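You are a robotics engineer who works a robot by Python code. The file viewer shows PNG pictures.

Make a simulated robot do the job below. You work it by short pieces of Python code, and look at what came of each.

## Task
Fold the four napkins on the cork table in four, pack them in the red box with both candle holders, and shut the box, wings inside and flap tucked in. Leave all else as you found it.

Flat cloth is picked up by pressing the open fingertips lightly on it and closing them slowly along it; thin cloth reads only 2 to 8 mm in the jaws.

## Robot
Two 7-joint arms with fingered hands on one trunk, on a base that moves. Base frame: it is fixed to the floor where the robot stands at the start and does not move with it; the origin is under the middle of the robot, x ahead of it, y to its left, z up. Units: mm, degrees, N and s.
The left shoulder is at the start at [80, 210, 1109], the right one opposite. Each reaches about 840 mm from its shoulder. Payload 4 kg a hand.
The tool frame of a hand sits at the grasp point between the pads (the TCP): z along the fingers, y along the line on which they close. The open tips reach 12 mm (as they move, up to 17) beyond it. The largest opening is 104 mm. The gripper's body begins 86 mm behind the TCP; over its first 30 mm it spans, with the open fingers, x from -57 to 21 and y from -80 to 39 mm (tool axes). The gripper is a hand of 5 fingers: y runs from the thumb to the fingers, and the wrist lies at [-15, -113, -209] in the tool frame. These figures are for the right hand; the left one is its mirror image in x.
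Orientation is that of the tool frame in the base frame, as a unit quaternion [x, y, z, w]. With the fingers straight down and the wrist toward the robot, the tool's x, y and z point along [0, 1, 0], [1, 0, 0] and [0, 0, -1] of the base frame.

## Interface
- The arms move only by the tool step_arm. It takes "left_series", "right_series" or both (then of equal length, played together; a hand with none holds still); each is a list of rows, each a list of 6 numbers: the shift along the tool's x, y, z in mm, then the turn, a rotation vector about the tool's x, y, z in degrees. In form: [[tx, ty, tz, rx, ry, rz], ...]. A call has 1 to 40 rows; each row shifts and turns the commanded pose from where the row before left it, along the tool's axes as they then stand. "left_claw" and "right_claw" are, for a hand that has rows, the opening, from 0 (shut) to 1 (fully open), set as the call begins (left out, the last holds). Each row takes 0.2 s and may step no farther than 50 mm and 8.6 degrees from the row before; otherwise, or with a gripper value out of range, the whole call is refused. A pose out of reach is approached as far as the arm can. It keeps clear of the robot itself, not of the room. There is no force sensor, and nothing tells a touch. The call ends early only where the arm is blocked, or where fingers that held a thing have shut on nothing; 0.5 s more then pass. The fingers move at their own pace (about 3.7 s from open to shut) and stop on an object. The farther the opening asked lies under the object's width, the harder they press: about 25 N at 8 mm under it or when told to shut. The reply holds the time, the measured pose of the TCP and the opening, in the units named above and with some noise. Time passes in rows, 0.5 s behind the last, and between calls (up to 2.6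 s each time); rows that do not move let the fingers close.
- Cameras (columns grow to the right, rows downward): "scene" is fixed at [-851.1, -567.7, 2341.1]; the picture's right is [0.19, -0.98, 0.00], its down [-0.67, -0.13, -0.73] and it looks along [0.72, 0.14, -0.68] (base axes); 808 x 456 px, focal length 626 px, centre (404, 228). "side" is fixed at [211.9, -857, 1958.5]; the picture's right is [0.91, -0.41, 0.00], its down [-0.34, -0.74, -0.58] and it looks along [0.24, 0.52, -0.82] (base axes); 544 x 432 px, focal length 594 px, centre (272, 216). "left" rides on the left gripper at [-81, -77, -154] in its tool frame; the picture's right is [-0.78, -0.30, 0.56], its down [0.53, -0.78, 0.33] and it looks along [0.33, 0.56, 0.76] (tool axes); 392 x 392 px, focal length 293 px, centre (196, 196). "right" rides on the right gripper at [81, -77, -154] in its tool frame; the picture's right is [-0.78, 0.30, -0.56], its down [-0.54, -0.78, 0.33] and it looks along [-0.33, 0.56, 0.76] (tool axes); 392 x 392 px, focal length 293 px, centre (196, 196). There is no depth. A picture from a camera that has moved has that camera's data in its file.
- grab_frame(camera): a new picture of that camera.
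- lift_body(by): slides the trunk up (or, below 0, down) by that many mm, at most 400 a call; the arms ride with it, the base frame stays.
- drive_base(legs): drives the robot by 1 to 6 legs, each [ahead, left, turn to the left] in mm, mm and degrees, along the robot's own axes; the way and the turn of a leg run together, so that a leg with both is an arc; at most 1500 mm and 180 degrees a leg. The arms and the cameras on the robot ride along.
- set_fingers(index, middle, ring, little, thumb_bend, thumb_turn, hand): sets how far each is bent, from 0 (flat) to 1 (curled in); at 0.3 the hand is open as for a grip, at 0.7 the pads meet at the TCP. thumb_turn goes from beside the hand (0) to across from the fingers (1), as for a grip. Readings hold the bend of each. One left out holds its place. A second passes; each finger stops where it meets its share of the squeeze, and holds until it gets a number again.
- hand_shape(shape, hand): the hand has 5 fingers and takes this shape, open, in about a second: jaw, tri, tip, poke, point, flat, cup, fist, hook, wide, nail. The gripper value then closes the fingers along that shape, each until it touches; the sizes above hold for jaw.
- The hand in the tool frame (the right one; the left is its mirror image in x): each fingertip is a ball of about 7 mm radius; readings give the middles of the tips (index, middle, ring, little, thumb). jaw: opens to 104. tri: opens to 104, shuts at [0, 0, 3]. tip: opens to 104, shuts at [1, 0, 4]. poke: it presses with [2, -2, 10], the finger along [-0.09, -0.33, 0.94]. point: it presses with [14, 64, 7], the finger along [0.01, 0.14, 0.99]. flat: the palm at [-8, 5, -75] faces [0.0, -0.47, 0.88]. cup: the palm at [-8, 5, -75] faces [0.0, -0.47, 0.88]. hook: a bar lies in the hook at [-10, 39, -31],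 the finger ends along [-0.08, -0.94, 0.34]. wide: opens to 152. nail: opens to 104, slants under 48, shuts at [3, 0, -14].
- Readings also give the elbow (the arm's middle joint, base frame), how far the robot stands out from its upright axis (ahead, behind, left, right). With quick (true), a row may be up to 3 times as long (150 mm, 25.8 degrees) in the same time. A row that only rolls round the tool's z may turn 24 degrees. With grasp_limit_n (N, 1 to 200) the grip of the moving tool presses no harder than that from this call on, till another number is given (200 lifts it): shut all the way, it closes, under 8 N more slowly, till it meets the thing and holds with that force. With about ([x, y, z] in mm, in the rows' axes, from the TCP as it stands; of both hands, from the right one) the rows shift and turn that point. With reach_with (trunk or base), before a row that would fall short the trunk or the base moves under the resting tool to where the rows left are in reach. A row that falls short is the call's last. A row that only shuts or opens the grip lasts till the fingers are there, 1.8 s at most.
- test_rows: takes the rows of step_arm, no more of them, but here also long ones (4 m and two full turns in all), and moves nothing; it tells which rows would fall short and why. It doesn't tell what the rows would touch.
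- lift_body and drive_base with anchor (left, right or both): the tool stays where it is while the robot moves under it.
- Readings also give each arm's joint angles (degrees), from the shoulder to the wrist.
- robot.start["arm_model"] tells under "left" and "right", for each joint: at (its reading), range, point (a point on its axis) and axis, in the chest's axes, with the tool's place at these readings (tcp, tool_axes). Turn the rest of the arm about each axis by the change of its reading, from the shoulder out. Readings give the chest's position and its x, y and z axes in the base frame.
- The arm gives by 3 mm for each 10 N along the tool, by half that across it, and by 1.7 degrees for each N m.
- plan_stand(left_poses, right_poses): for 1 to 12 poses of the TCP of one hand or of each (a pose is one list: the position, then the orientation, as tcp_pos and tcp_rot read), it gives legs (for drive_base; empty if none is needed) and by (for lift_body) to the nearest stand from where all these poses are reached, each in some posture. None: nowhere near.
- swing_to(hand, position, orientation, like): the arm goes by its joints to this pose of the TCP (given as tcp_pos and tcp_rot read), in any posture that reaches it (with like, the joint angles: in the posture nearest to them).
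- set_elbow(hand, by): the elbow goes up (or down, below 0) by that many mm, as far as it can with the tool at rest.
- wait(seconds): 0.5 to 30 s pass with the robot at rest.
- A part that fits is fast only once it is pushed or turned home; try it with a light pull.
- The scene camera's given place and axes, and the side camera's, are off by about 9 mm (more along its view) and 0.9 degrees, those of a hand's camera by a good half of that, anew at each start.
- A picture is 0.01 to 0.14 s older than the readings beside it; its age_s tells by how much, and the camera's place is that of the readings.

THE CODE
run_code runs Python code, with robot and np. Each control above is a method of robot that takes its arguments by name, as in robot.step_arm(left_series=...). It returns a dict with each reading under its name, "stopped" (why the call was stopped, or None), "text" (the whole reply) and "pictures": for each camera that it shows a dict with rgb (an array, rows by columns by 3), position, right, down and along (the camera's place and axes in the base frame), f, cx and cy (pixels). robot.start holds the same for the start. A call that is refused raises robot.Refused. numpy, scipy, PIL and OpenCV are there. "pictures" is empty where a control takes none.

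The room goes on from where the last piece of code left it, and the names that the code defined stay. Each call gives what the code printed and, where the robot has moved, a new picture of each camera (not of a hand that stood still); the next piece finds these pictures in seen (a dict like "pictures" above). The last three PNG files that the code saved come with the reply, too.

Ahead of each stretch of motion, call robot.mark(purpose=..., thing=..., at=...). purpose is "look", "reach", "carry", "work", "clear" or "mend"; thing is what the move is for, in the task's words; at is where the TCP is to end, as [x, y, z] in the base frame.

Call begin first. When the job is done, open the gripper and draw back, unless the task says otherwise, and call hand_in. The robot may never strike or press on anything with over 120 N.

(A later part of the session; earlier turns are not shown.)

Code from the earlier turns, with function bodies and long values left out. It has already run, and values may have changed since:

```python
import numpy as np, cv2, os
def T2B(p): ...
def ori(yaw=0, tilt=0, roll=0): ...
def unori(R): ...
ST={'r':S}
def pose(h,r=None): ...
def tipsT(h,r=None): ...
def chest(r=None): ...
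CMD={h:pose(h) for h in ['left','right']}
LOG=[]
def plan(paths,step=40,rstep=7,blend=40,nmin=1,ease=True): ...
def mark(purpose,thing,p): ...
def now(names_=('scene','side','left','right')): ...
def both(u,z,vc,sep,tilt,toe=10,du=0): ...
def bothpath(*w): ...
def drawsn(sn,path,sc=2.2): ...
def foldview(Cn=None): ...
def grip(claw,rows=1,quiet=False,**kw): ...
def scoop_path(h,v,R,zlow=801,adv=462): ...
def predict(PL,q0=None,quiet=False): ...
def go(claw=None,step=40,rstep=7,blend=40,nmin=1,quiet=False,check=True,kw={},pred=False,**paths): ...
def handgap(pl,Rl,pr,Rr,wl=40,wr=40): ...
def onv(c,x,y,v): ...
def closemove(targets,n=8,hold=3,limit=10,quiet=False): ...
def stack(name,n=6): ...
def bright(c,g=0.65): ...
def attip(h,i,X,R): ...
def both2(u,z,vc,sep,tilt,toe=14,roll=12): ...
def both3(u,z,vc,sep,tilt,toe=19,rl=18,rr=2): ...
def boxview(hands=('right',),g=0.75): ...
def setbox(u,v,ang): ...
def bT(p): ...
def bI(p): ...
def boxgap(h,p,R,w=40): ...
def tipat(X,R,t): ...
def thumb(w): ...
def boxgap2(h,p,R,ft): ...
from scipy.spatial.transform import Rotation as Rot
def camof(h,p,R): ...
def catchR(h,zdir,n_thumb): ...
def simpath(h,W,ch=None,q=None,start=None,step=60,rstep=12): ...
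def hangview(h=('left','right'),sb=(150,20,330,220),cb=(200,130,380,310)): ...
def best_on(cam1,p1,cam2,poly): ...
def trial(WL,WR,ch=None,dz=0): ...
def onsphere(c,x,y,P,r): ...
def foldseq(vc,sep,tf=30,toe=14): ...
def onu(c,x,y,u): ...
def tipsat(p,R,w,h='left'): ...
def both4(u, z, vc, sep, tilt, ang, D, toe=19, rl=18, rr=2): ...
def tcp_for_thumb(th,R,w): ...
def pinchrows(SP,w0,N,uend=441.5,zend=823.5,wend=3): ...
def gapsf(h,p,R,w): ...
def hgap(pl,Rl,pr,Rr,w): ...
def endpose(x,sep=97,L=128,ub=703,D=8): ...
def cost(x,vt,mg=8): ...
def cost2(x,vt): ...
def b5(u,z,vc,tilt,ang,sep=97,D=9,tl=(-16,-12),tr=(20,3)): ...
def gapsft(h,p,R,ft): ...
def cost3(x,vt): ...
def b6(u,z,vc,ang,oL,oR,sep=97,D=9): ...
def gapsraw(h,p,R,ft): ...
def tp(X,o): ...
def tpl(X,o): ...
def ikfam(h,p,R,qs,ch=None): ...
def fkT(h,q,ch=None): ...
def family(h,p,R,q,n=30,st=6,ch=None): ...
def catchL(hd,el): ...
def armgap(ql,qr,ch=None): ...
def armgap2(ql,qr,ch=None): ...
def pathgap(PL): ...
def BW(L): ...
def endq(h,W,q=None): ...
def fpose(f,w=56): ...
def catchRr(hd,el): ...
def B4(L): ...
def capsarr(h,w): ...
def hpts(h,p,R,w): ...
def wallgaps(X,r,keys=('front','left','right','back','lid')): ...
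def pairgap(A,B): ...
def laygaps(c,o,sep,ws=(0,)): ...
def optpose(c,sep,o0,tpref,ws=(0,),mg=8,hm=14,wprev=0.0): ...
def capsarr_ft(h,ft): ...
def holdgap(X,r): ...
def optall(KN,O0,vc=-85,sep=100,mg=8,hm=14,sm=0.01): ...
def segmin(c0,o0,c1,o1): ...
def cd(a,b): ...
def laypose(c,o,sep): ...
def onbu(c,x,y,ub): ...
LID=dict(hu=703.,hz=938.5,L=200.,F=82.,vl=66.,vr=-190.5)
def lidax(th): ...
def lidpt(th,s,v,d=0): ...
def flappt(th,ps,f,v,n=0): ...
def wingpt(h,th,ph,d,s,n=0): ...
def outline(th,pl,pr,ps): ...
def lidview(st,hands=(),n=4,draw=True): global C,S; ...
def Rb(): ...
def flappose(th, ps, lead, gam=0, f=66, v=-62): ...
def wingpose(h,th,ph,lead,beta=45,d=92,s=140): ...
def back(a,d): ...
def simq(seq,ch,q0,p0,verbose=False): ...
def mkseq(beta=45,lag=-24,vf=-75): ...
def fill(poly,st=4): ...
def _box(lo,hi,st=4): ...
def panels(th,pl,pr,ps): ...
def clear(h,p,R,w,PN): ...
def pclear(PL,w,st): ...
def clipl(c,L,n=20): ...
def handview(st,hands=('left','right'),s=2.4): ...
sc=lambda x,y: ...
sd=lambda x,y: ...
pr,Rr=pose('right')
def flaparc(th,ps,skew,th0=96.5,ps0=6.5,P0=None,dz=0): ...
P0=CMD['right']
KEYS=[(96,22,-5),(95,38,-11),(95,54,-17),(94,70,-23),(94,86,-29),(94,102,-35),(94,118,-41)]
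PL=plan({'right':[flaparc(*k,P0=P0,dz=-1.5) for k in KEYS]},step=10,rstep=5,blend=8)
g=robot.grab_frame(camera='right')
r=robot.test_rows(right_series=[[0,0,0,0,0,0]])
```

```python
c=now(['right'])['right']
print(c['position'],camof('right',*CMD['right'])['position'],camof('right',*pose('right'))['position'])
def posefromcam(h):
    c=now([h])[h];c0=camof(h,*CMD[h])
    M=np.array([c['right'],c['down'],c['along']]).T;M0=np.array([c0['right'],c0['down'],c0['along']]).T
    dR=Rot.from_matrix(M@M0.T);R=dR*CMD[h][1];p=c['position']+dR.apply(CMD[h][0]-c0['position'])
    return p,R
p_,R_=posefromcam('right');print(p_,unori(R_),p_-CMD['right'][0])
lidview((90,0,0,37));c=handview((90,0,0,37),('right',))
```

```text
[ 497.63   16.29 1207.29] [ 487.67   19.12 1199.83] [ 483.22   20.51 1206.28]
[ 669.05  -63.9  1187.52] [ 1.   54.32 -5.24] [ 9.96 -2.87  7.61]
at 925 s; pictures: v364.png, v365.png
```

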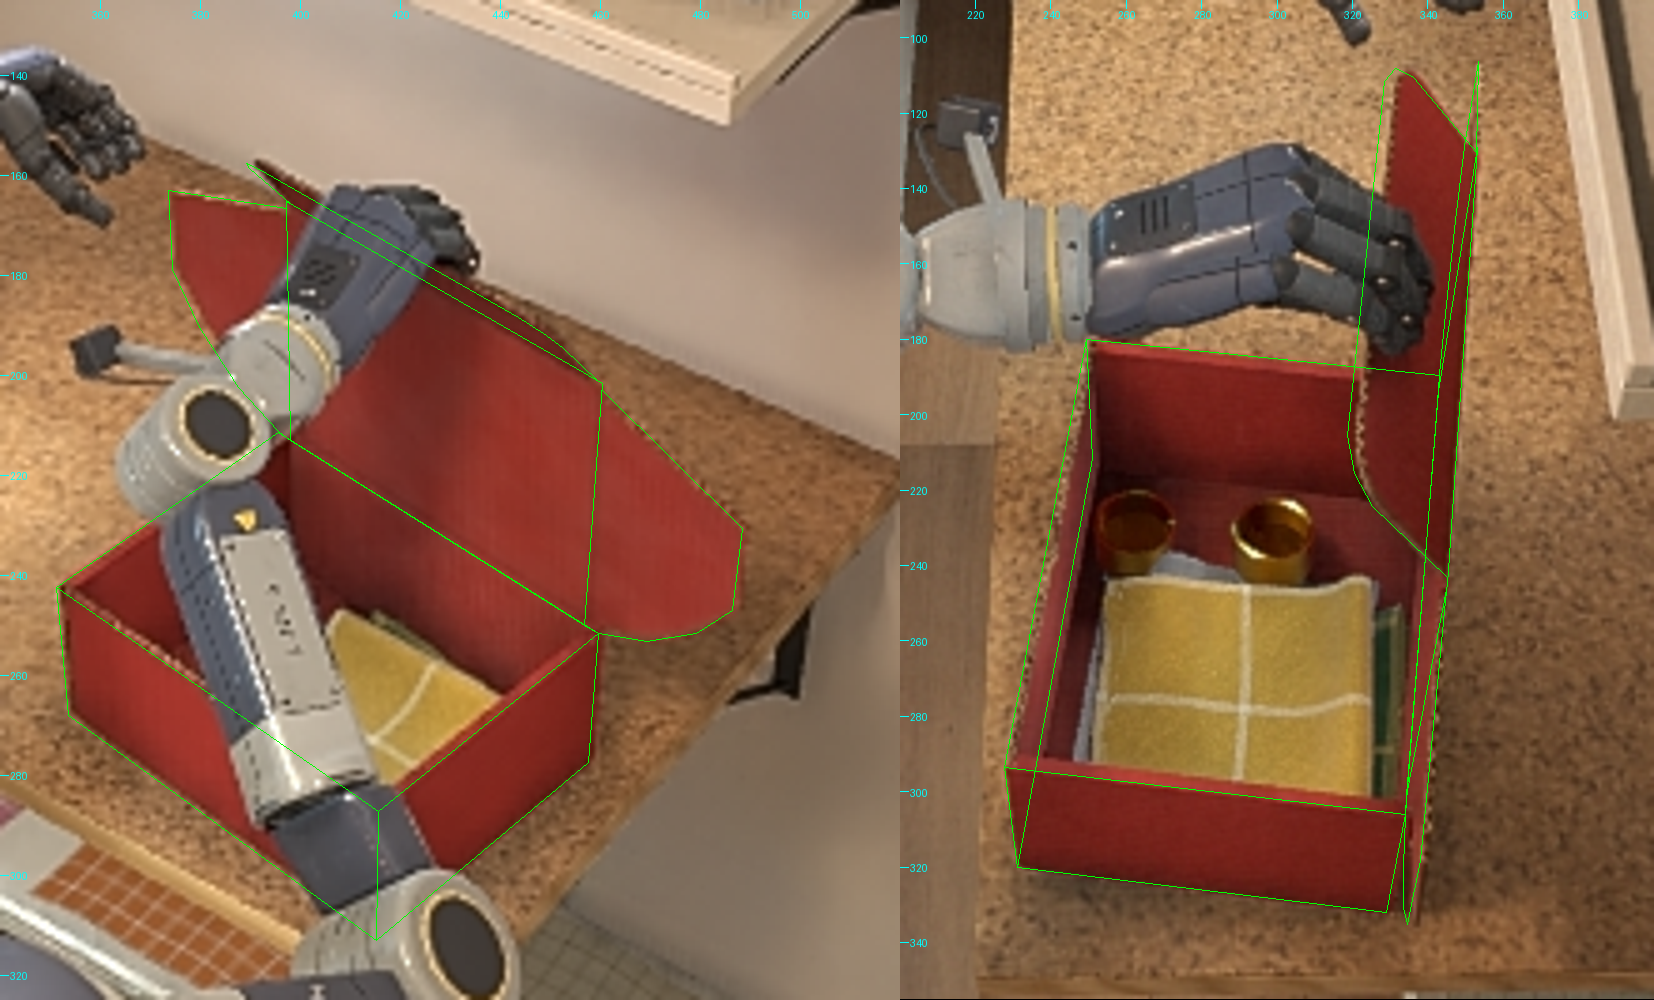

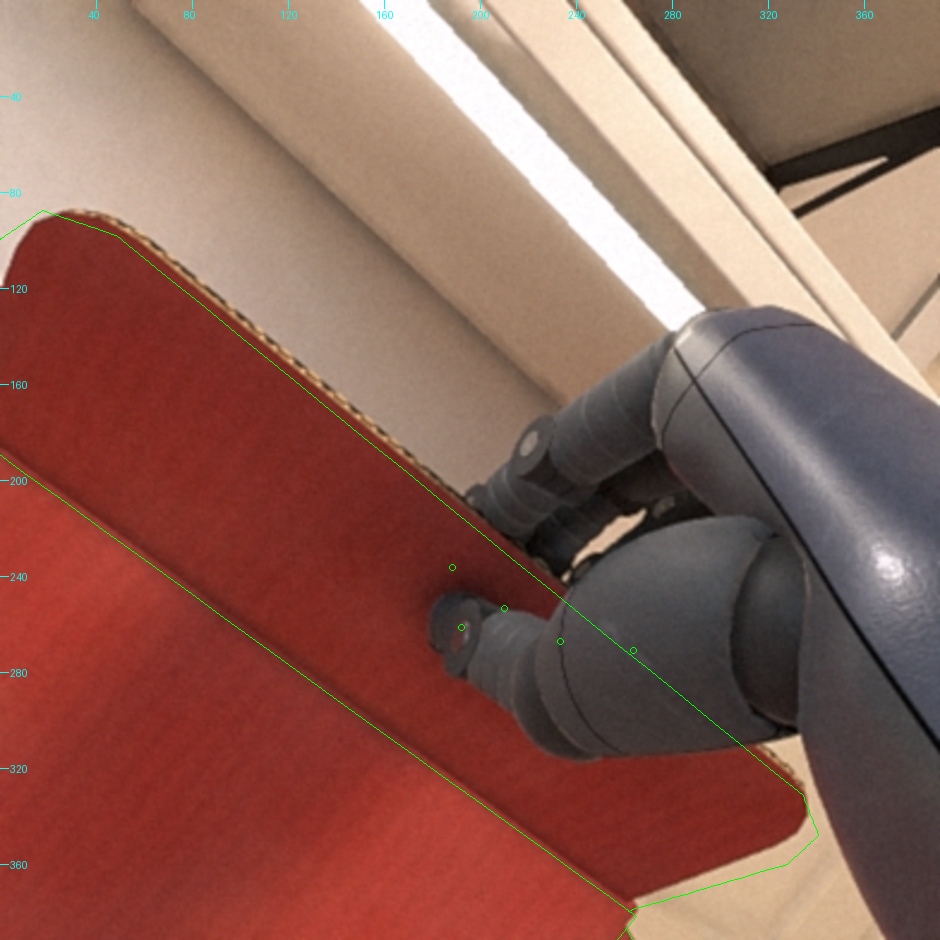

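```python
r=go(right=[flaparc(th,ps,sk,P0=P0,dz=dz) for th,ps,sk,dz in [(93,68,-19,-1.5),(92,86,-26,0)]],step=7,rstep=4,blend=8)
print(ST['r']['right_fingertips'],unori(CMD['right'][1]))
lidview((92,0,0,82));c=handview((92,0,0,82),('right',))
```

```text
t=927.2 stopped=None base [-59. -68.] hd -0.1 chest z 1197
  left [ 689.1  194.6 1116.4] [ 23.2  -0.8 -44.7] w 49.4 err [-0.3  0.8 -0. ] elb [ 310.  140. 1113.] q [  2  77  38  50   1 -80  11]
  right [ 629.7  -54.  1151.2] [-1.8 80.2 -9.2] w 2.7 err [-2.5  3.2  4.1] elb [ 250. -324. 1006.] q [  6  52 -63  76 -70 -52  86]
[[5.5, 7.5, 3.4], [-10.4, 5.0, 3.7], [-26.7, 3.3, -1.8], [-41.6, 5.3, -12.4], [0.3, -6.8, 2.1]] [-2.33 80.04 -9.14]
at 927 s; pictures: scene, right, side, v366.png, v367.png
```

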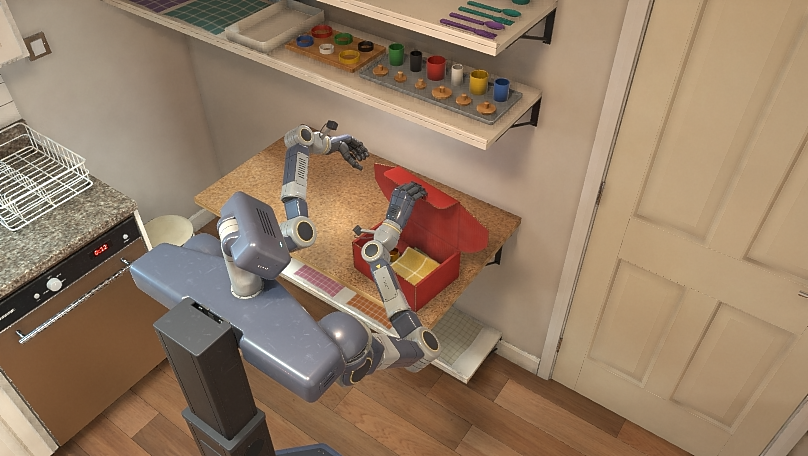

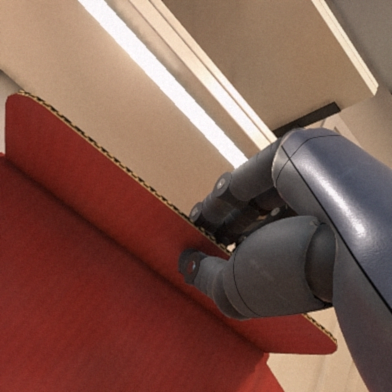

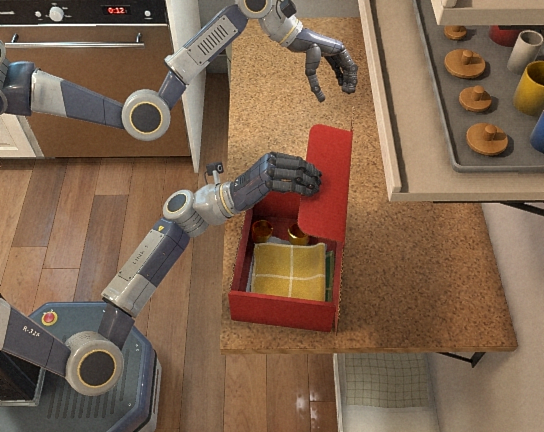

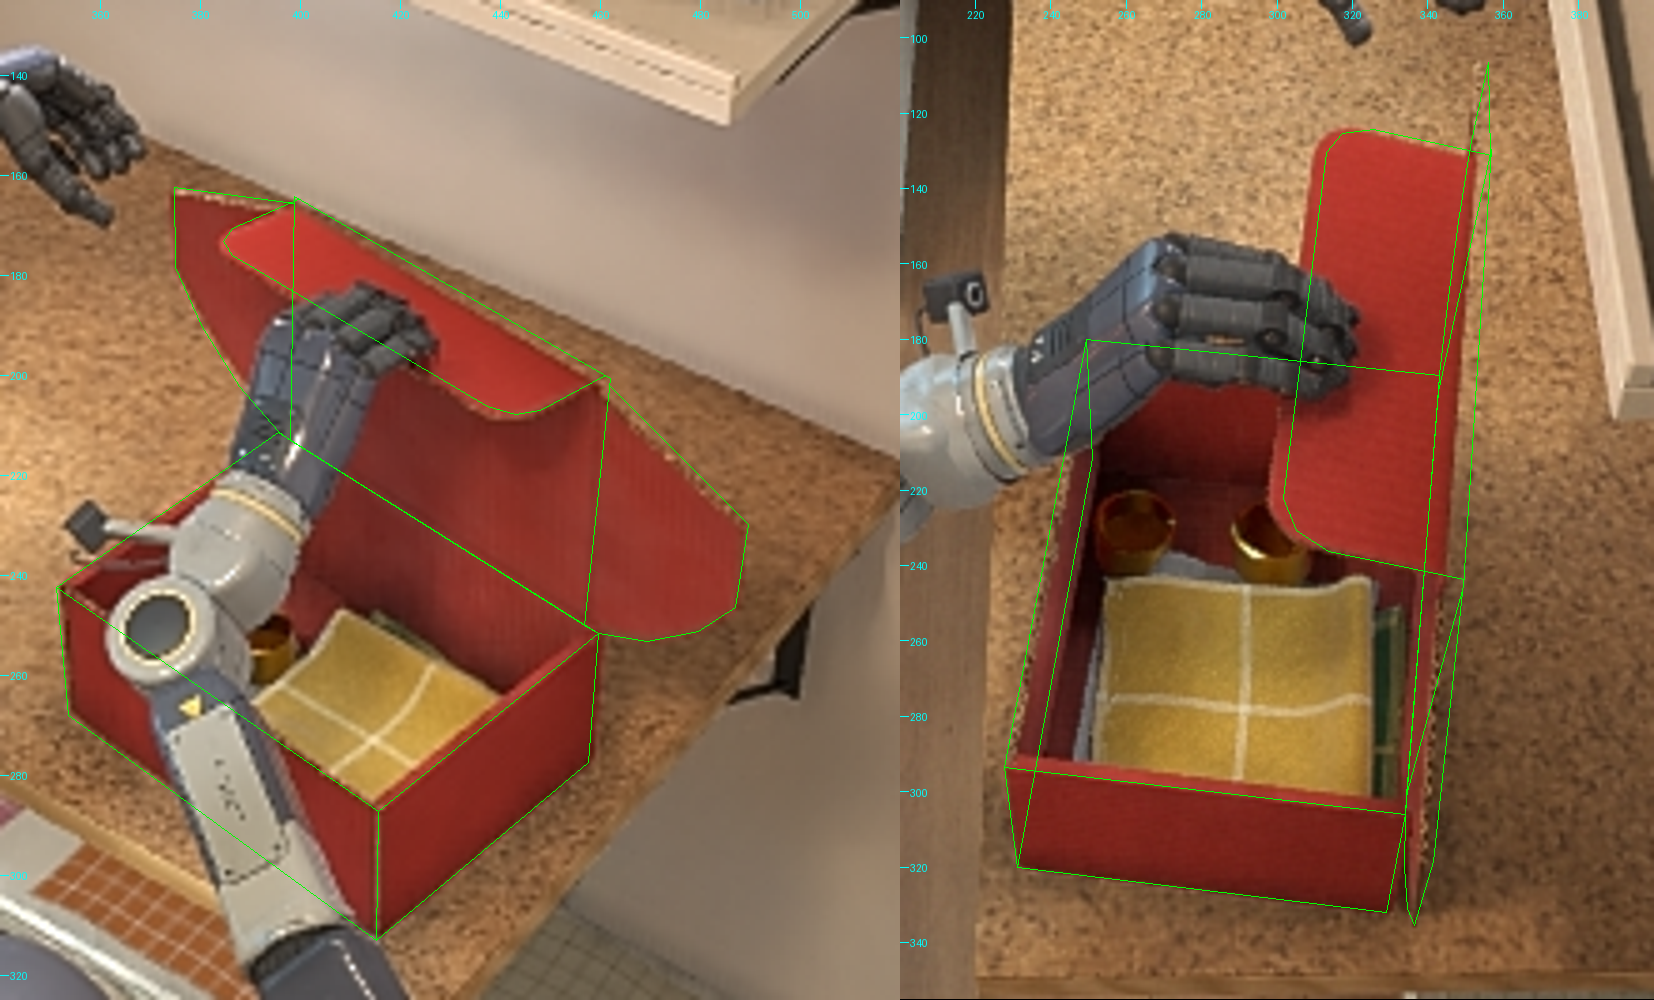

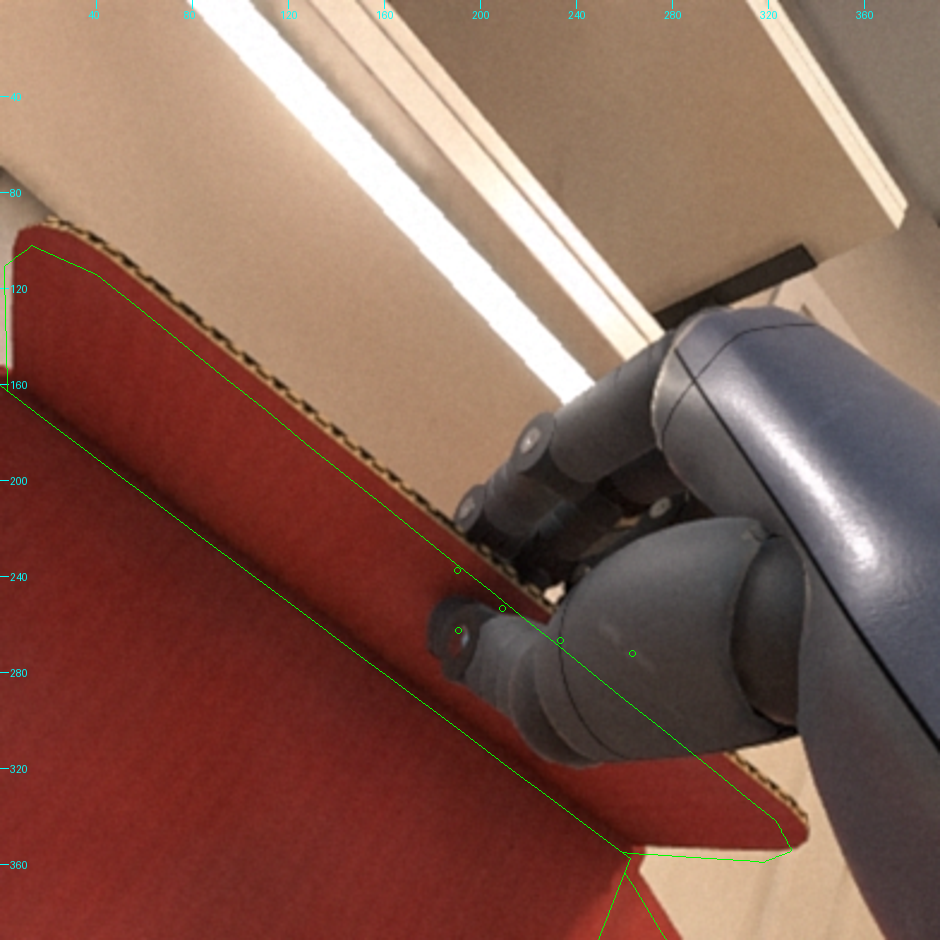

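```python
K=[(92,100,-32,0),(92,116,-42,0)]
for th,ps,sk,dz in K:
    a_=flaparc(th,ps,sk,P0=P0,dz=dz);print(ps,a_[0].round(0),unori(a_[1]),{k:round(v) for k,v in clear('right',*a_,4,panels(th,0,0,ps)).items()})
r=go(right=[flaparc(th,ps,sk,P0=P0,dz=dz) for th,ps,sk,dz in K],step=7,rstep=4,blend=8)
print(ST['r']['right_fingertips'],unori(CMD['right'][1]))
lidview((91,0,0,108));c=handview((91,0,0,108),('right',))
```

```text
100 [ 632.  -57. 1131.] [-3.66 88.12 -9.86] {'lid': 52, 'flap': -3, 'wL': 135, 'wR': 102, 'box': 67, 'shelf': 179, 'table': 166}
116 [ 637.  -58. 1113.] [ -4.73  94.2  -10.27] {'lid': 47, 'flap': -3, 'wL': 133, 'wR': 99, 'box': 27, 'shelf': 196, 'table': 125}
t=928.9 stopped=None base [-59. -68.] hd -0.1 chest z 1197
  left [ 689.1  195.  1116.3] [ 23.2  -0.8 -44.7] w 49.4 err [-0.3  1.2 -0.1] elb [ 310.  141. 1113.] q [  2  77  38  50   1 -80  11]
  right [ 633.7  -54.4 1117.1] [ -4.5  94.8 -10.5] w 2.1 err [-3.   3.5  3.7] elb [ 251. -320. 1008.] q [  5  52 -72  60 -94 -63 112]
[[6.3, 7.3, 3.7], [-10.4, 5.0, 3.7], [-26.9, 2.4, -1.2], [-41.6, 5.3, -12.4], [0.8, -7.8, 2.8]] [ -4.73  94.2  -10.27]
at 929 s; pictures: scene, right, side, v368.png, v369.png
```

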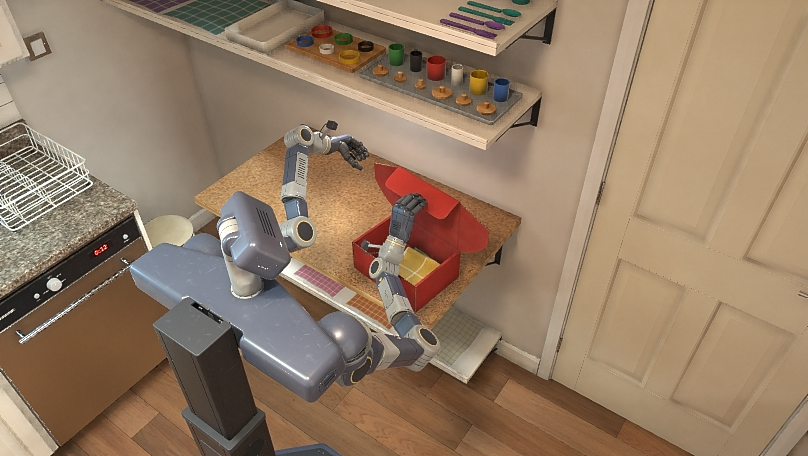

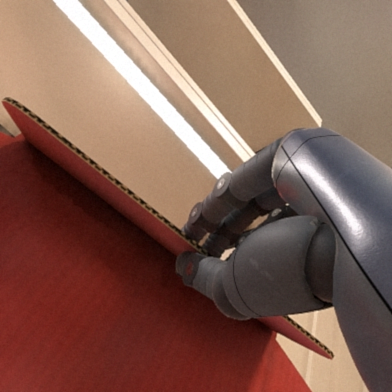

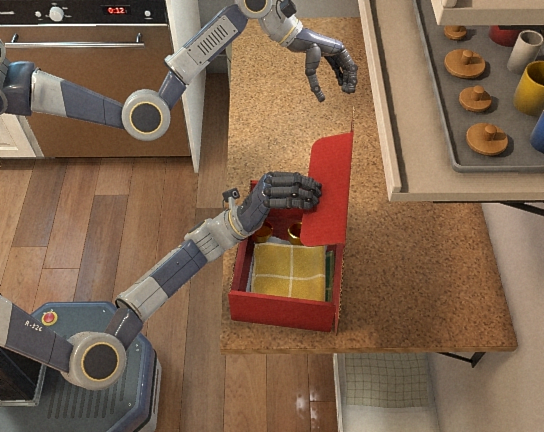

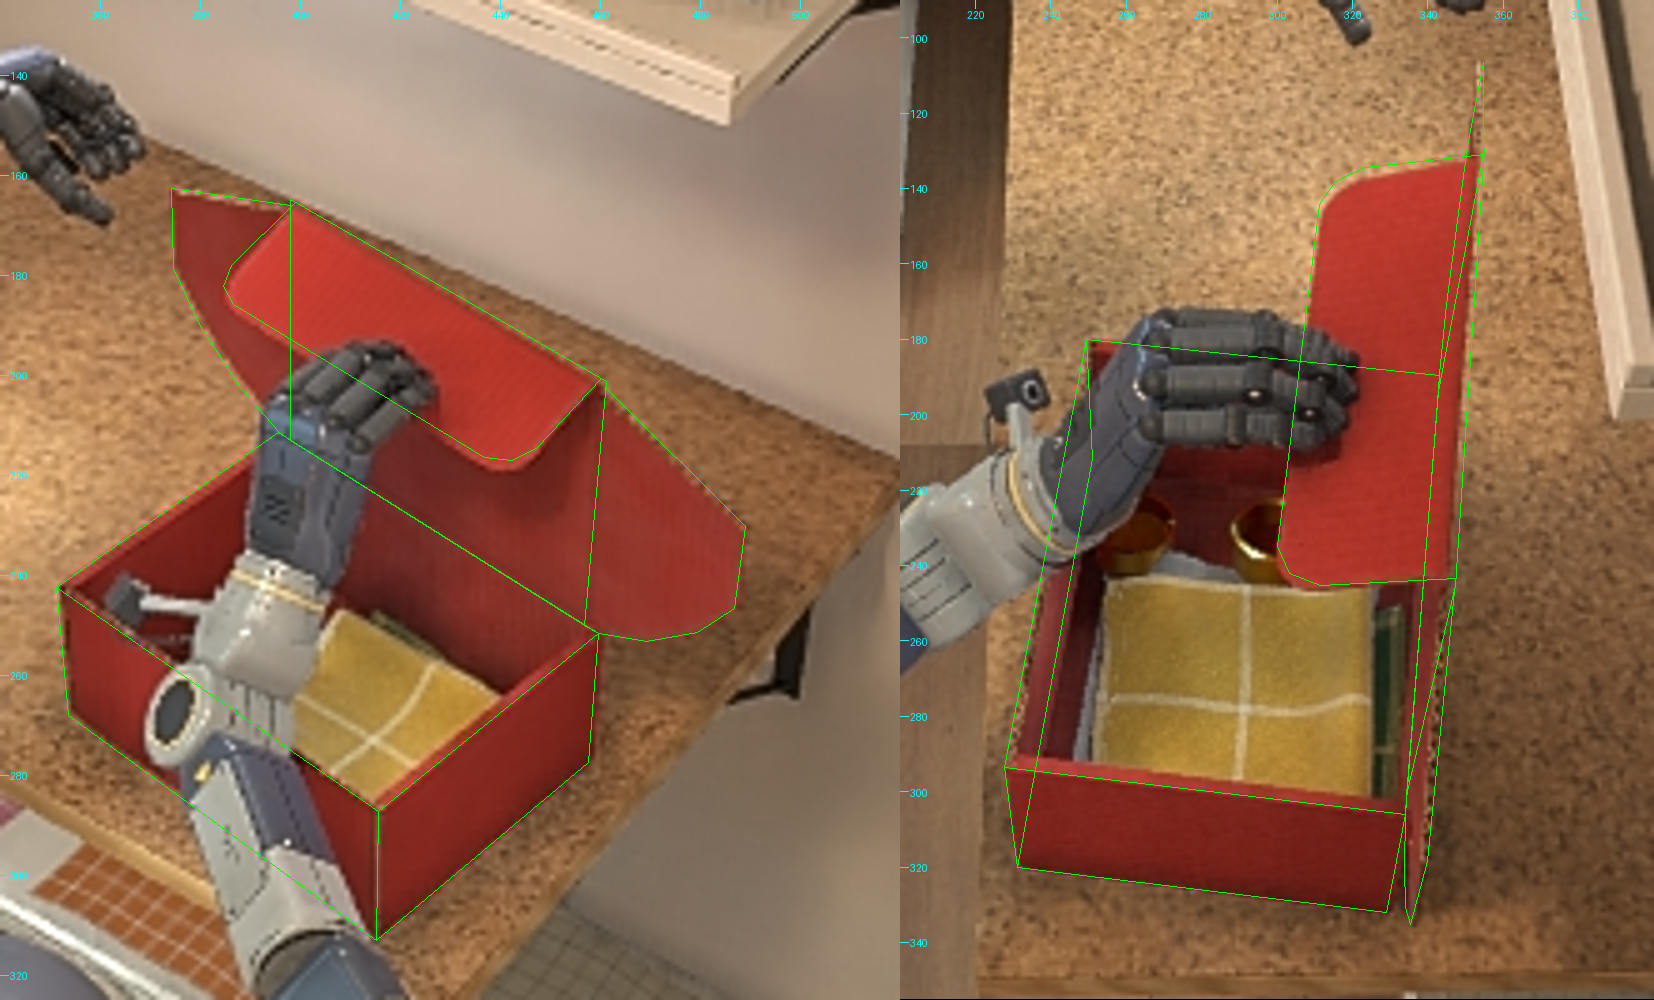

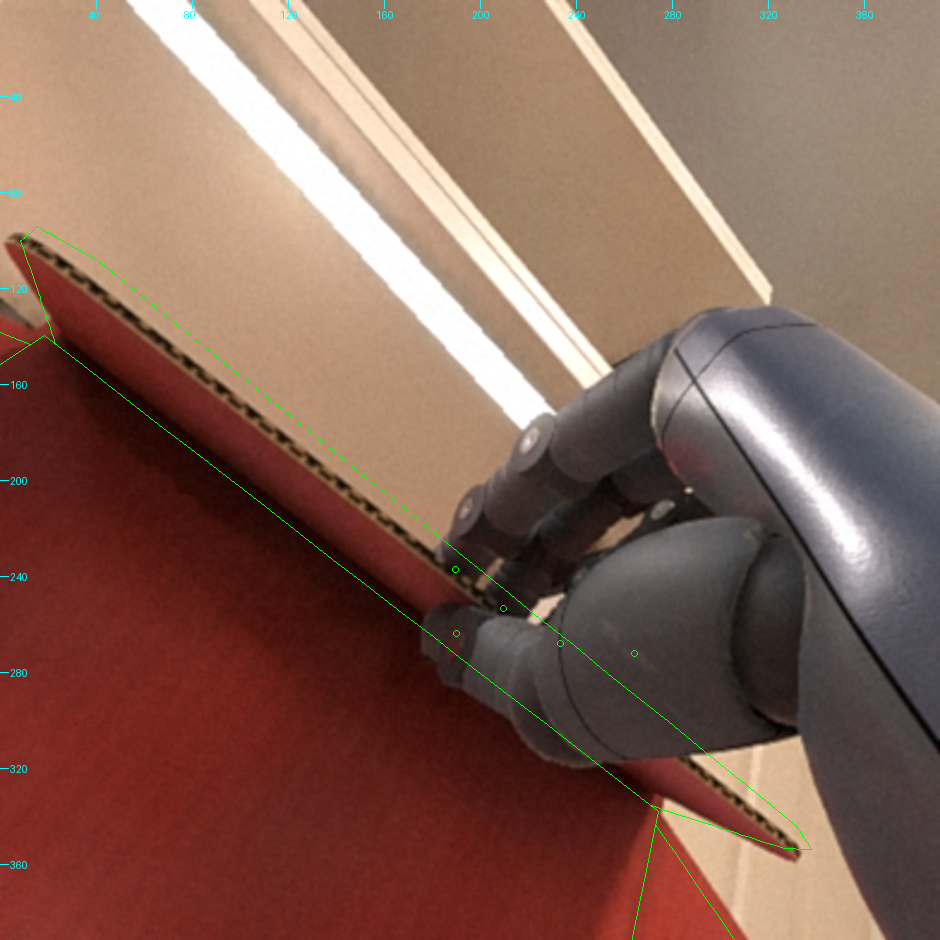

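```python
pr,Rr=CMD['right']
tgt=(pr+[-4,-2,20],ori(-5,76,-4))
mark('clear','box flap',tgt[0])
r=go(right=[tgt],claw={'right':70/104},nmin=11)
lidview((90,0,0,80));c=handview((90,0,0,80),('right',))
```

```text
t=931.5 stopped=None base [-59. -68.] hd -0.1 chest z 1197
  left [ 689.6  194.5 1116. ] [ 23.2  -0.8 -44.7] w 49.4 err [ 0.2  0.6 -0.4] elb [ 310.  140. 1113.] q [  2  77  38  50   1 -80  11]
  right [ 632.2  -57.8 1133.2] [-4.7 75.8 -4.1] w 70.3 err [-0.5  2.1 -0.2] elb [ 246. -305.  998.] q [  2  50 -59  75 -67 -57  86]
at 932 s; pictures: scene, right, side, v370.png, v371.png
```

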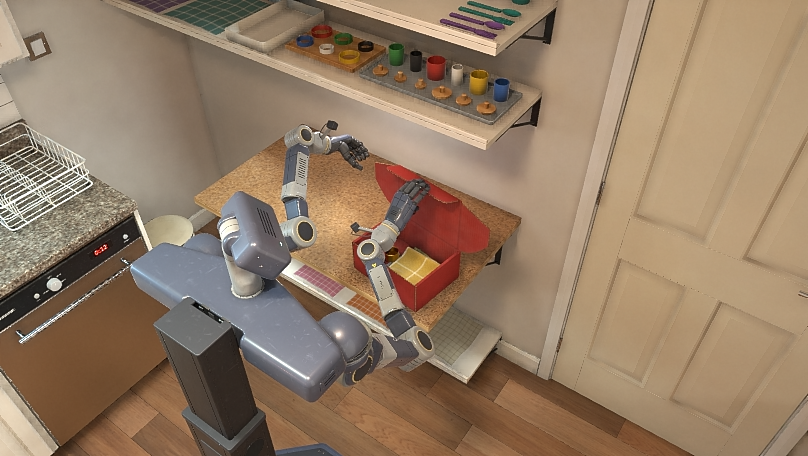

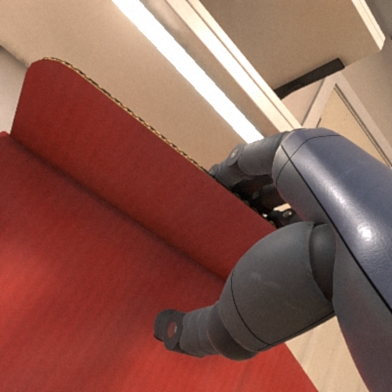

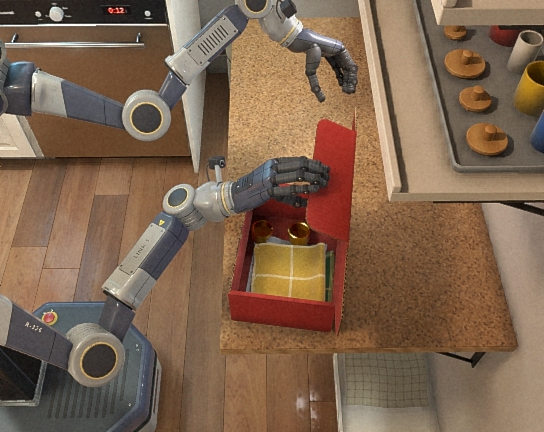

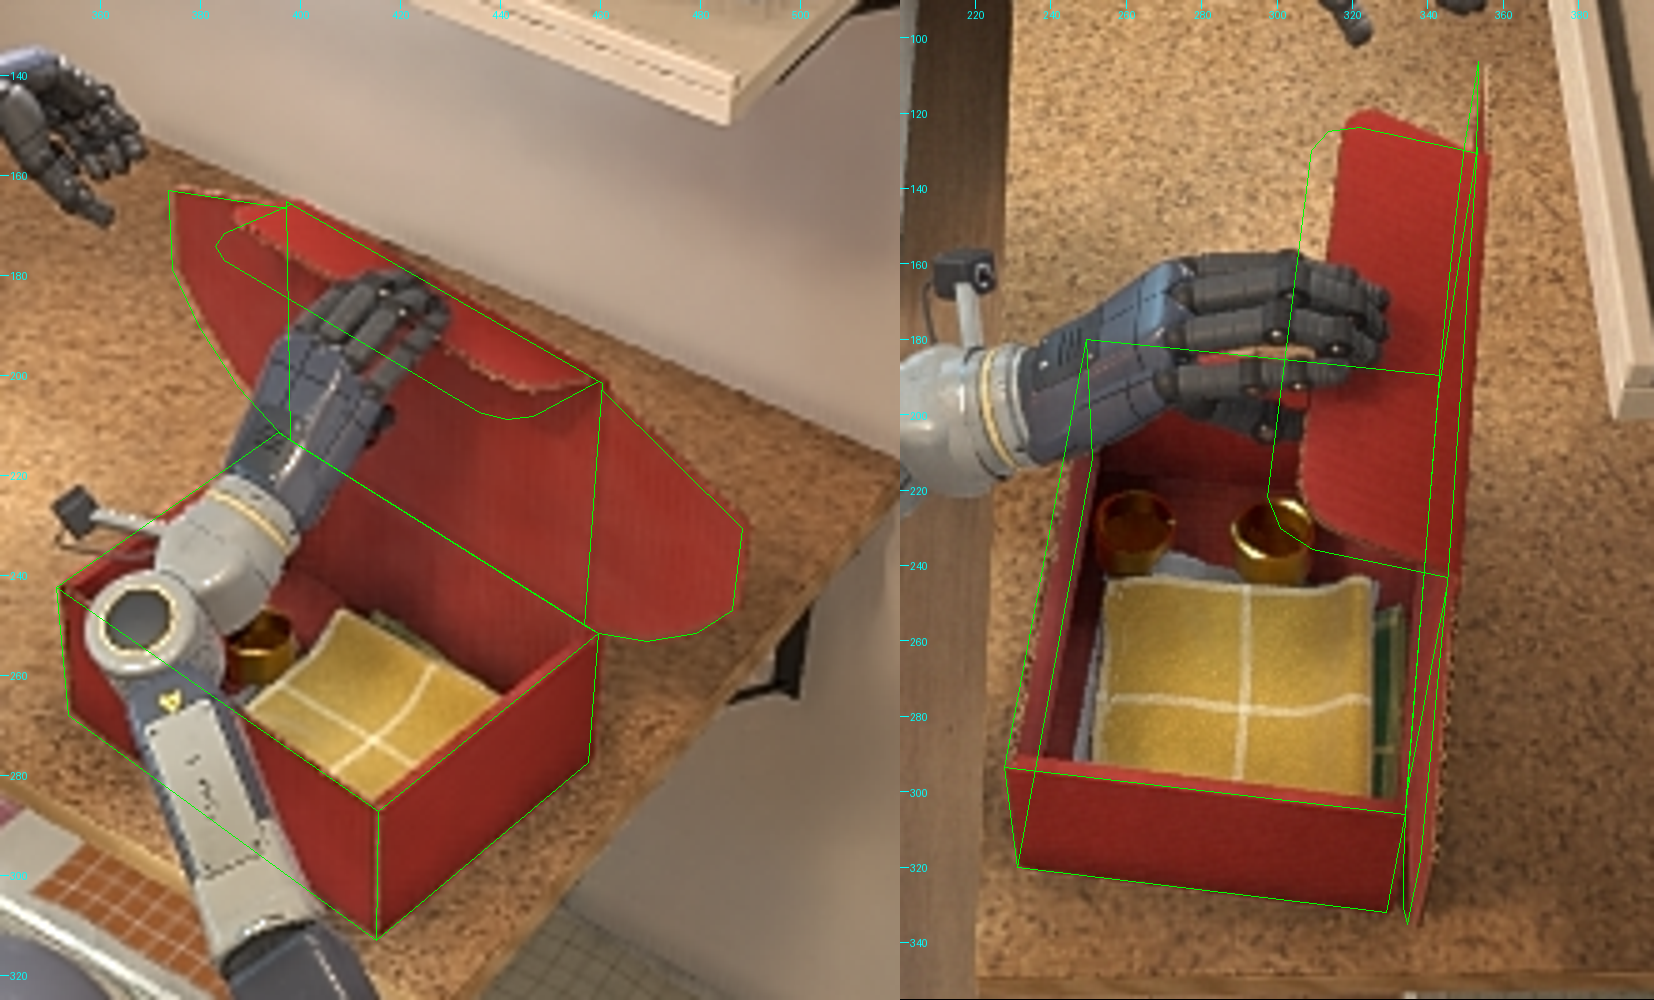

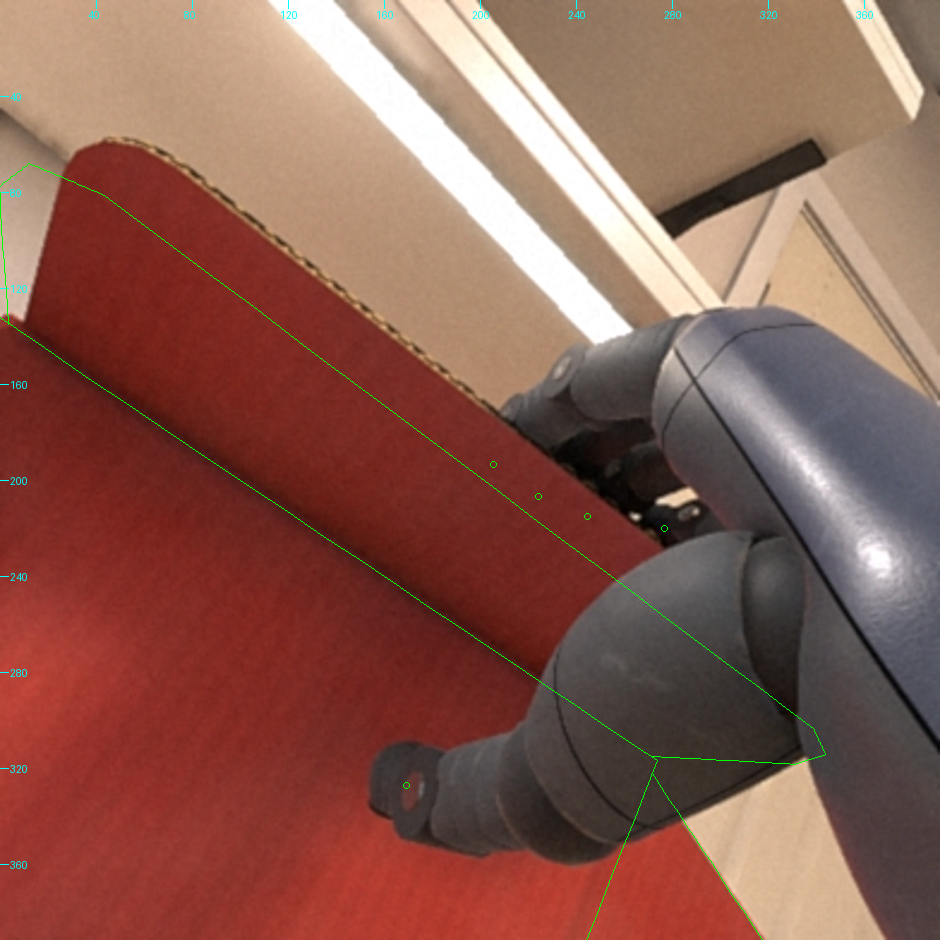

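```python
st=(92,0,0,66)
lidview(st);c=handview(st,('right',))
T=tipsT('right');es,ed=lidax(st[0]);p=np.radians(st[3]);nf=np.sin(p)*es-np.cos(p)*ed;ef=np.cos(p)*es+np.sin(p)*ed
for t in T: x=bI(t)-lidpt(st[0],200,0);print('f %.1f n %.1f'%(x@ef,x@nf))
```

```text
f 62.5 n 7.5
f 62.6 n 8.3
f 65.8 n 10.7
f 79.2 n 11.5
f 46.0 n -75.0
at 932 s; pictures: v372.png, v373.png
```

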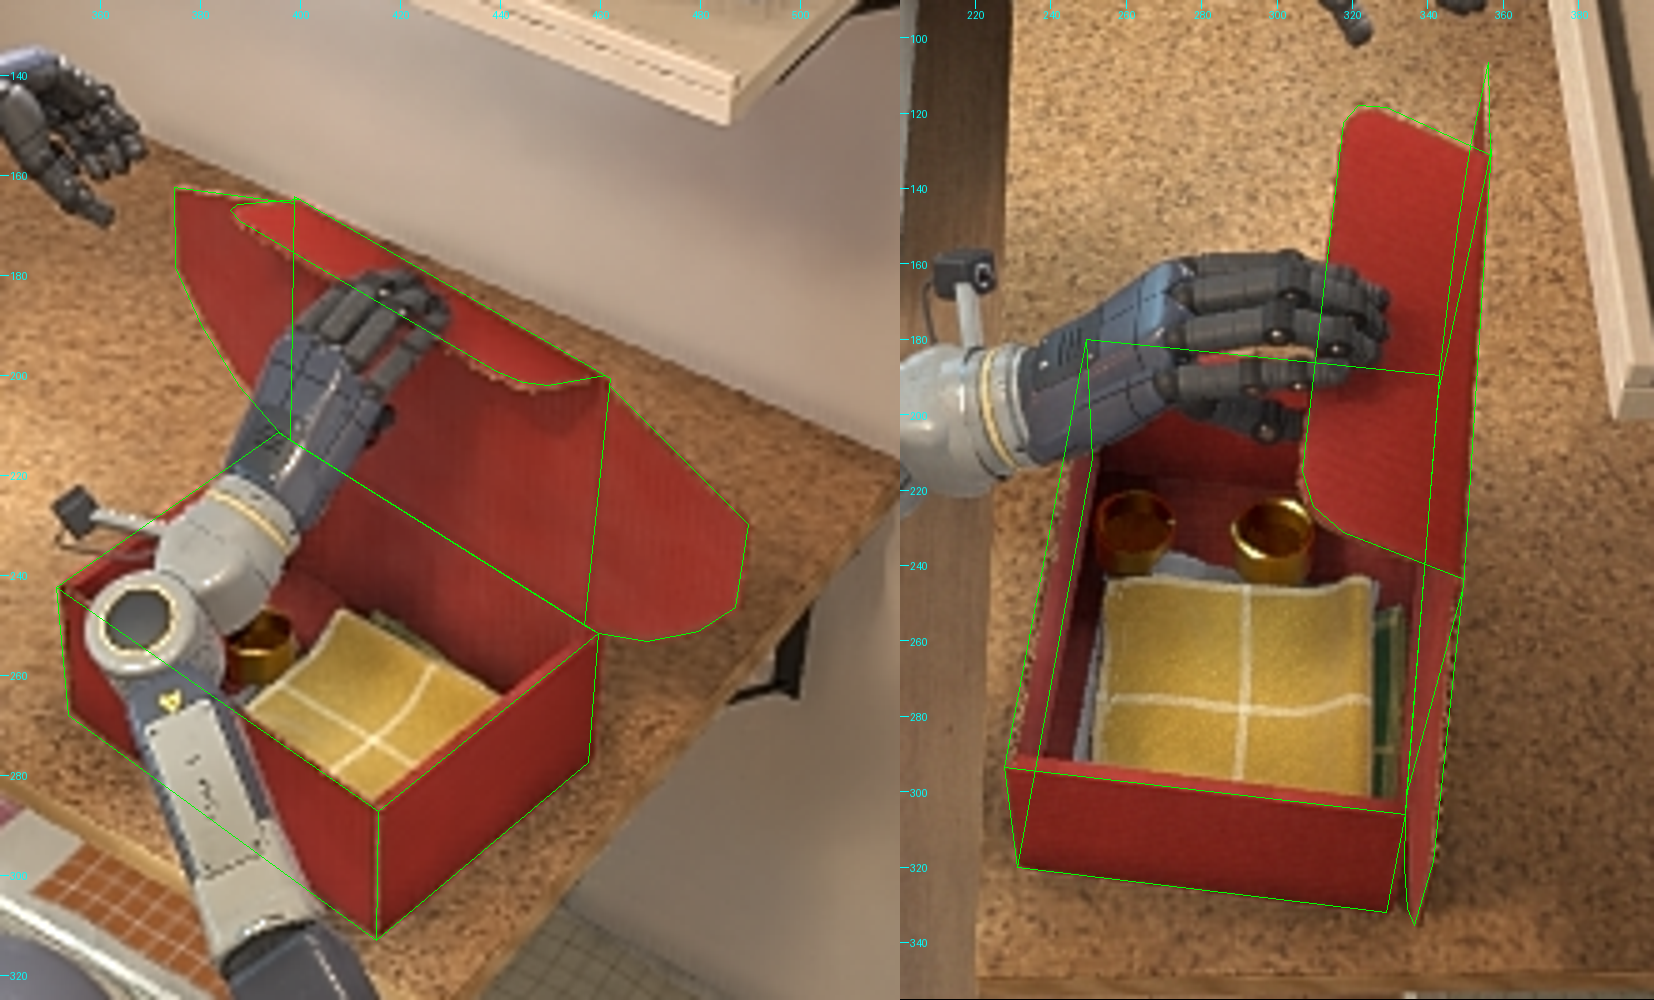

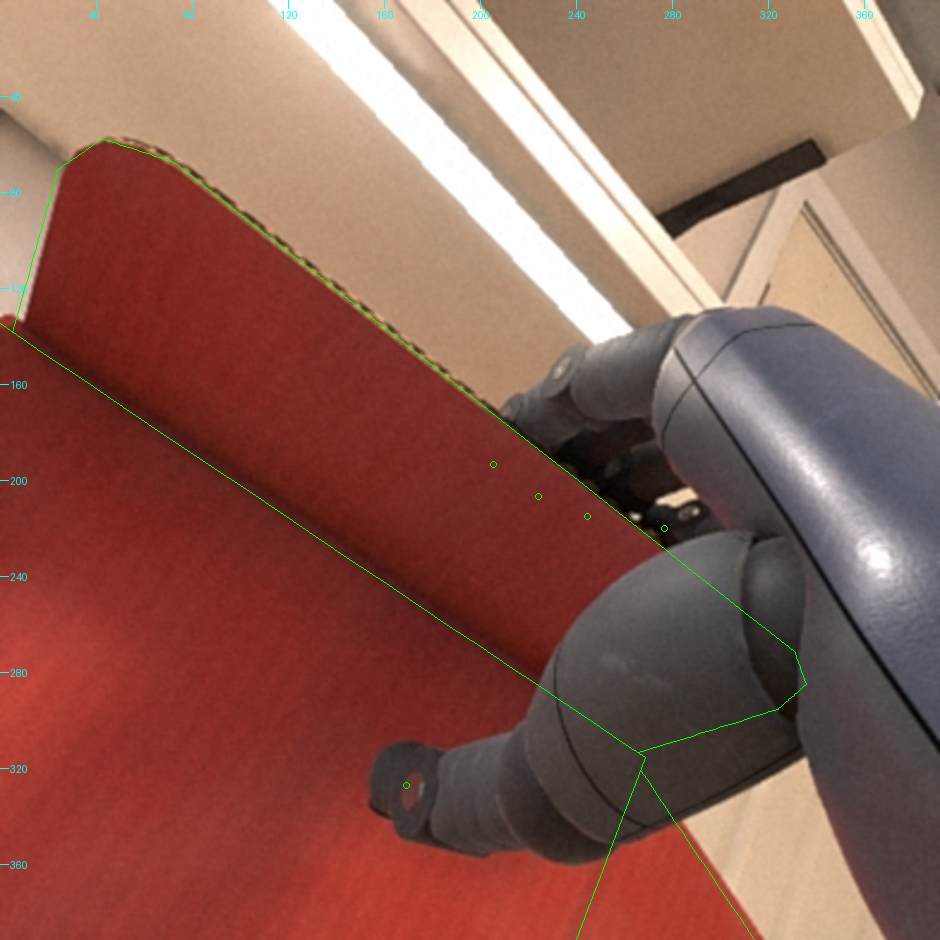

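```python
seenS={}
for r in LOG:
    for h in('left','right'):
        if h+'_shape' in r:
            k=(h,r[h+'_shape'],tuple(np.round(r[h+'_bend'],1)))
            seenS[k]=r[h+'_fingertips']
for k,v in seenS.items():
    if k[0]=='right' and (k[1]!='jaw' or len(set(k[2][:5]))==1) or k[1] not in('jaw',): print(k[0],k[1],[float(x) for x in k[2]],v)
```

```text
right jaw [0.3, 0.3, 0.3, 0.3, 0.3, 1.0] [[5.9, 57.6, 3.9], [-10.9, 58.9, 4.0], [-27.9, 60.4, 0.6], [-42.2, 57.2, -19.4], [0.3, -59.3, 0.3]]
right jaw [0.4, 0.4, 0.4, 0.4, 0.4, 1.0] [[5.7, 42.2, 4.4], [-11.0, 41.6, 3.8], [-26.7, 43.3, 0.5], [-43.9, 45.4, -13.1], [0.2, -42.7, 3.0]]
right jaw [0.5, 0.5, 0.5, 0.5, 0.5, 1.0] [[5.7, 31.6, 3.9], [-11.2, 32.1, 3.7], [-28.2, 31.1, 0.4], [-44.2, 35.4, -12.0], [0.5, -33.5, 3.3]]
right jaw [0.6, 0.6, 0.6, 0.6, 0.6, 1.0] [[5.7, 22.0, 3.9], [-10.8, 22.3, 3.6], [-28.0, 22.3, -0.1], [-42.6, 24.5, -12.1], [0.1, -22.6, 3.0]]
right jaw [0.7, 0.7, 0.7, 0.7, 0.7, 1.0] [[6.3, 7.3, 3.7], [-10.4, 5.0, 3.7], [-26.9, 2.4, -1.2], [-41.6, 5.3, -12.4], [0.8, -7.8, 2.8]]
right fingers [0.5, 0.6, 0.6, 0.5, 0.8, 1.0] [[4.4, 29.6, 7.8], [-11.5, 24.2, 5.0], [-26.5, 18.8, 0.0], [-47.9, 34.4, -10.1], [0.6, 9.1, -2.0]]
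right fingers [0.4, 0.4, 0.4, 0.4, 0.7, 1.0] [[6.0, 46.3, 4.5], [-10.9, 46.2, 4.1], [-26.7, 46.6, 0.6], [-42.0, 42.2, -11.7], [-1.0, -9.5, 2.0]]
right point [0.3, 1.0, 1.0, 1.0, 1.0, 0.6] [[13.3, 65.8, -0.8], [-10.0, -8.6, -53.4], [-24.6, -10.6, -56.9], [-37.9, -11.1, -60.7], [17.6, 32.6, -26.3]]
right point [0.3, 1.0, 1.0, 1.0, 1.0, 0.9] [[13.7, 62.8, -0.9], [-9.5, -6.9, -58.2], [-25.1, -10.0, -63.1], [-37.1, -9.9, -66.9], [17.6, 30.8, -27.1]]
left fingers [0.7, 0.7, 0.7, 0.5, 0.7, 1.0] [[-7.1, 1.1, 3.8], [11.1, 0.8, 5.4], [27.1, -0.2, -0.4], [47.3, 38.0, -10.2], [-0.3, -13.1, 4.6]]
left fingers [0.7, 0.7, 0.7, 0.6, 0.7, 1.0] [[-7.1, 1.1, 3.8], [11.3, 0.8, 5.5], [27.1, -0.2, -0.4], [43.6, 27.3, -10.7], [0.6, -11.8, 3.3]]
left point [0.3, 1.0, 1.0, 1.0, 1.0, 0.6] [[-13.3, 62.7, -0.4], [10.0, -7.8, -54.9], [25.6, -10.8, -57.4], [37.4, -9.7, -61.5], [-18.2, 32.9, -27.7]]
left point [0.3, 1.0, 1.0, 1.0, 1.0, 0.9] [[-13.3, 62.7, -0.4], [10.3, -6.7, -57.1], [24.8, -9.4, -62.9], [36.2, -9.7, -67.3], [-17.9, 30.6, -27.6]]
at 932 s; pictures: none, as the robot has not moved
```

```python
TIPM={'left':np.array([11,59,4.]),'right':np.array([-11,59,4.])}
def paddleR(h,a,beta):
    sg=1 if h=='left' else -1;a=np.radians(a);b=np.radians(beta)
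    fw=np.array([np.cos(a),-sg*np.sin(a),0]);y=np.array([np.sin(a),sg*np.cos(a),0]);z=fw*np.cos(b)-np.array([0,0,1.])*np.sin(b)
    return Rot.from_matrix(np.array([np.cross(y,z),y,z]).T),fw,y
def paddle(h,th,ph,a,beta=22,A=19,s=122,pre=0,dz=0,out=0):
    R,fw,y=paddleR(h,a,beta);sg=1 if h=='left' else -1
    if ph<90-a: X=wingpt(h,th,ph,108,s)+8.5*y+A*fw+1.5*(wingpt(h,th,ph,0,0,1)-wingpt(h,th,ph,0,0,0))*min(1,ph/50)
    else: X=wingpt(h,th,ph,108-A,s,9.5)
    X=X+np.array([0,sg*(out-pre),dz]);R=Rb()*R
    return (bT(X)-R.apply(TIPM[h]),R)
def wseq(beta,a0=18,a1=42):
    K=[(92,10),(92,20),(92,32),(92,45),(91,60),(91,75),(90,93)]
    af=lambda ph:a0+(a1-a0)*ph/93
    return [('fold',{h:[paddle(h,th,ph,af(ph),beta) for th,ph in K] for h in CMD}),('lower',{h:[paddle(h,th,94,a1,beta) for th in (80,70,60)] for h in CMD})]
q0={h:np.array(ST['r'][h+'_joint angles']) for h in CMD};p0=dict(CMD);ch0=chest()
for beta in (15,30,45):
    s0={h:paddle(h,92,0,18,beta) for h in CMD};s1={h:paddle(h,92,0,18,beta,out=25) for h in CMD}
    seq=[('goL',{'left':[s1['left'],s0['left']]}),('goR',{'right':[((590,-62,1150),ori(-5,72,0)),((570,-220,1130),ori(0,55,25)),((600,-300,1090),s1['right'][1]),s1['right'],s0['right']]})]+wseq(beta)
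    out,q,P=simq(seq,ch0,q0,p0);print('beta',beta,s0['left'][0],unori(s0['left'][1]),s0['right'][0],unori(s0['right'][1]))
    for n,h,qq,e,mg,j6 in out: print('    %-6s %-5s'%(n,h),qq.round(0).astype(int),'elb',e.round(0).astype(int),'min marg %d (j%d)'%(mg.min(),mg.argmin()+1),'j6max %d'%j6)
    print(armgap2(q['left'],q['right']))
```

```text
beta 15 [ 724.47  124.11 1072.09] [ 63.9   0.  -75. ] [ 673.   -237.57 1072.09] [-80.1   0.   75. ]
    goL    left  [-32  58  57  68 -27 -27  61] elb [ 280   65 1030] min marg 37 (j6) j6max -26
    goR    right [  2  45 -29  75 -42 -66 137] elb [ 275 -225  971] min marg 34 (j7) j6max -48
    fold   left  [-38  33  49 102  13 -55  45] elb [189 104 939] min marg 44 (j4) j6max -31
    fold   right [  5  27 -36 105 -30 -63 120] elb [ 196 -230  922] min marg 37 (j7) j6max -62
    lower  left  [-47  14  54 108  22 -44  49] elb [108 154 903] min marg 39 (j4) j6max -44
    lower  right [  6  10 -39 109 -43 -55 126] elb [ 115 -225  900] min marg 38 (j4) j6max -54
(174, (np.int64(4), np.int64(5)))
beta 30 [ 727.21  122.77 1071.95] [ 63.9   0.  -60. ] [ 676.   -237.05 1071.95] [-80.1  -0.   60. ]
    goL    left  [-25  61  41  64 -39 -46  71] elb [ 302   93 1036] min marg 37 (j6) j6max -45
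    goR    right [  1  53 -28  71 -29 -78 122] elb [ 308 -221 1004] min marg 31 (j6) j6max -49
    fold   left  [-35  42  42 101  -4 -69  44] elb [224  92 963] min marg 45 (j6) j6max -48
    fold   right [  1  38 -34 103 -20 -81 107] elb [ 247 -223  950] min marg 31 (j6) j6max -79
    lower  left  [-42  24  48 109   4 -62  48] elb [150 125 918] min marg 37 (j4) j6max -62
    lower  right [  3  22 -39 109 -30 -76 112] elb [ 177 -226  914] min marg 33 (j6) j6max -76
(132, (np.int64(9), np.int64(9)))
beta 45 [ 729.83  121.49 1071.03] [ 63.9  -0.  -45. ] [ 678.87 -236.55 1071.03] [-80.1  -0.   45. ]
    goL    left  [-19  68  29  54 -43 -61  73] elb [ 331  116 1066] min marg 37 (j6) j6max -60
    goR    right [ -2  63 -26  61 -22 -88 111] elb [ 338 -209 1046] min marg 17 (j6) j6max -49
    fold   left  [-31  49  33  96 -18 -81  43] elb [256  90 988] min marg 34 (j6) j6max -62
    fold   right [ -3  48 -31  95 -14 -97  98] elb [ 291 -207  986] min marg 17 (j6) j6max -90
    lower  left  [-37  33  38 106 -12 -77  46] elb [191 110 938] min marg 34 (j6) j6max -76
    lower  right [ -2  35 -36 104 -22 -94 103] elb [ 235 -214  942] min marg 17 (j6) j6max -94
(73, (np.int64(9), np.int64(9)))
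at 932 s; pictures: none, as the robot has not moved
```

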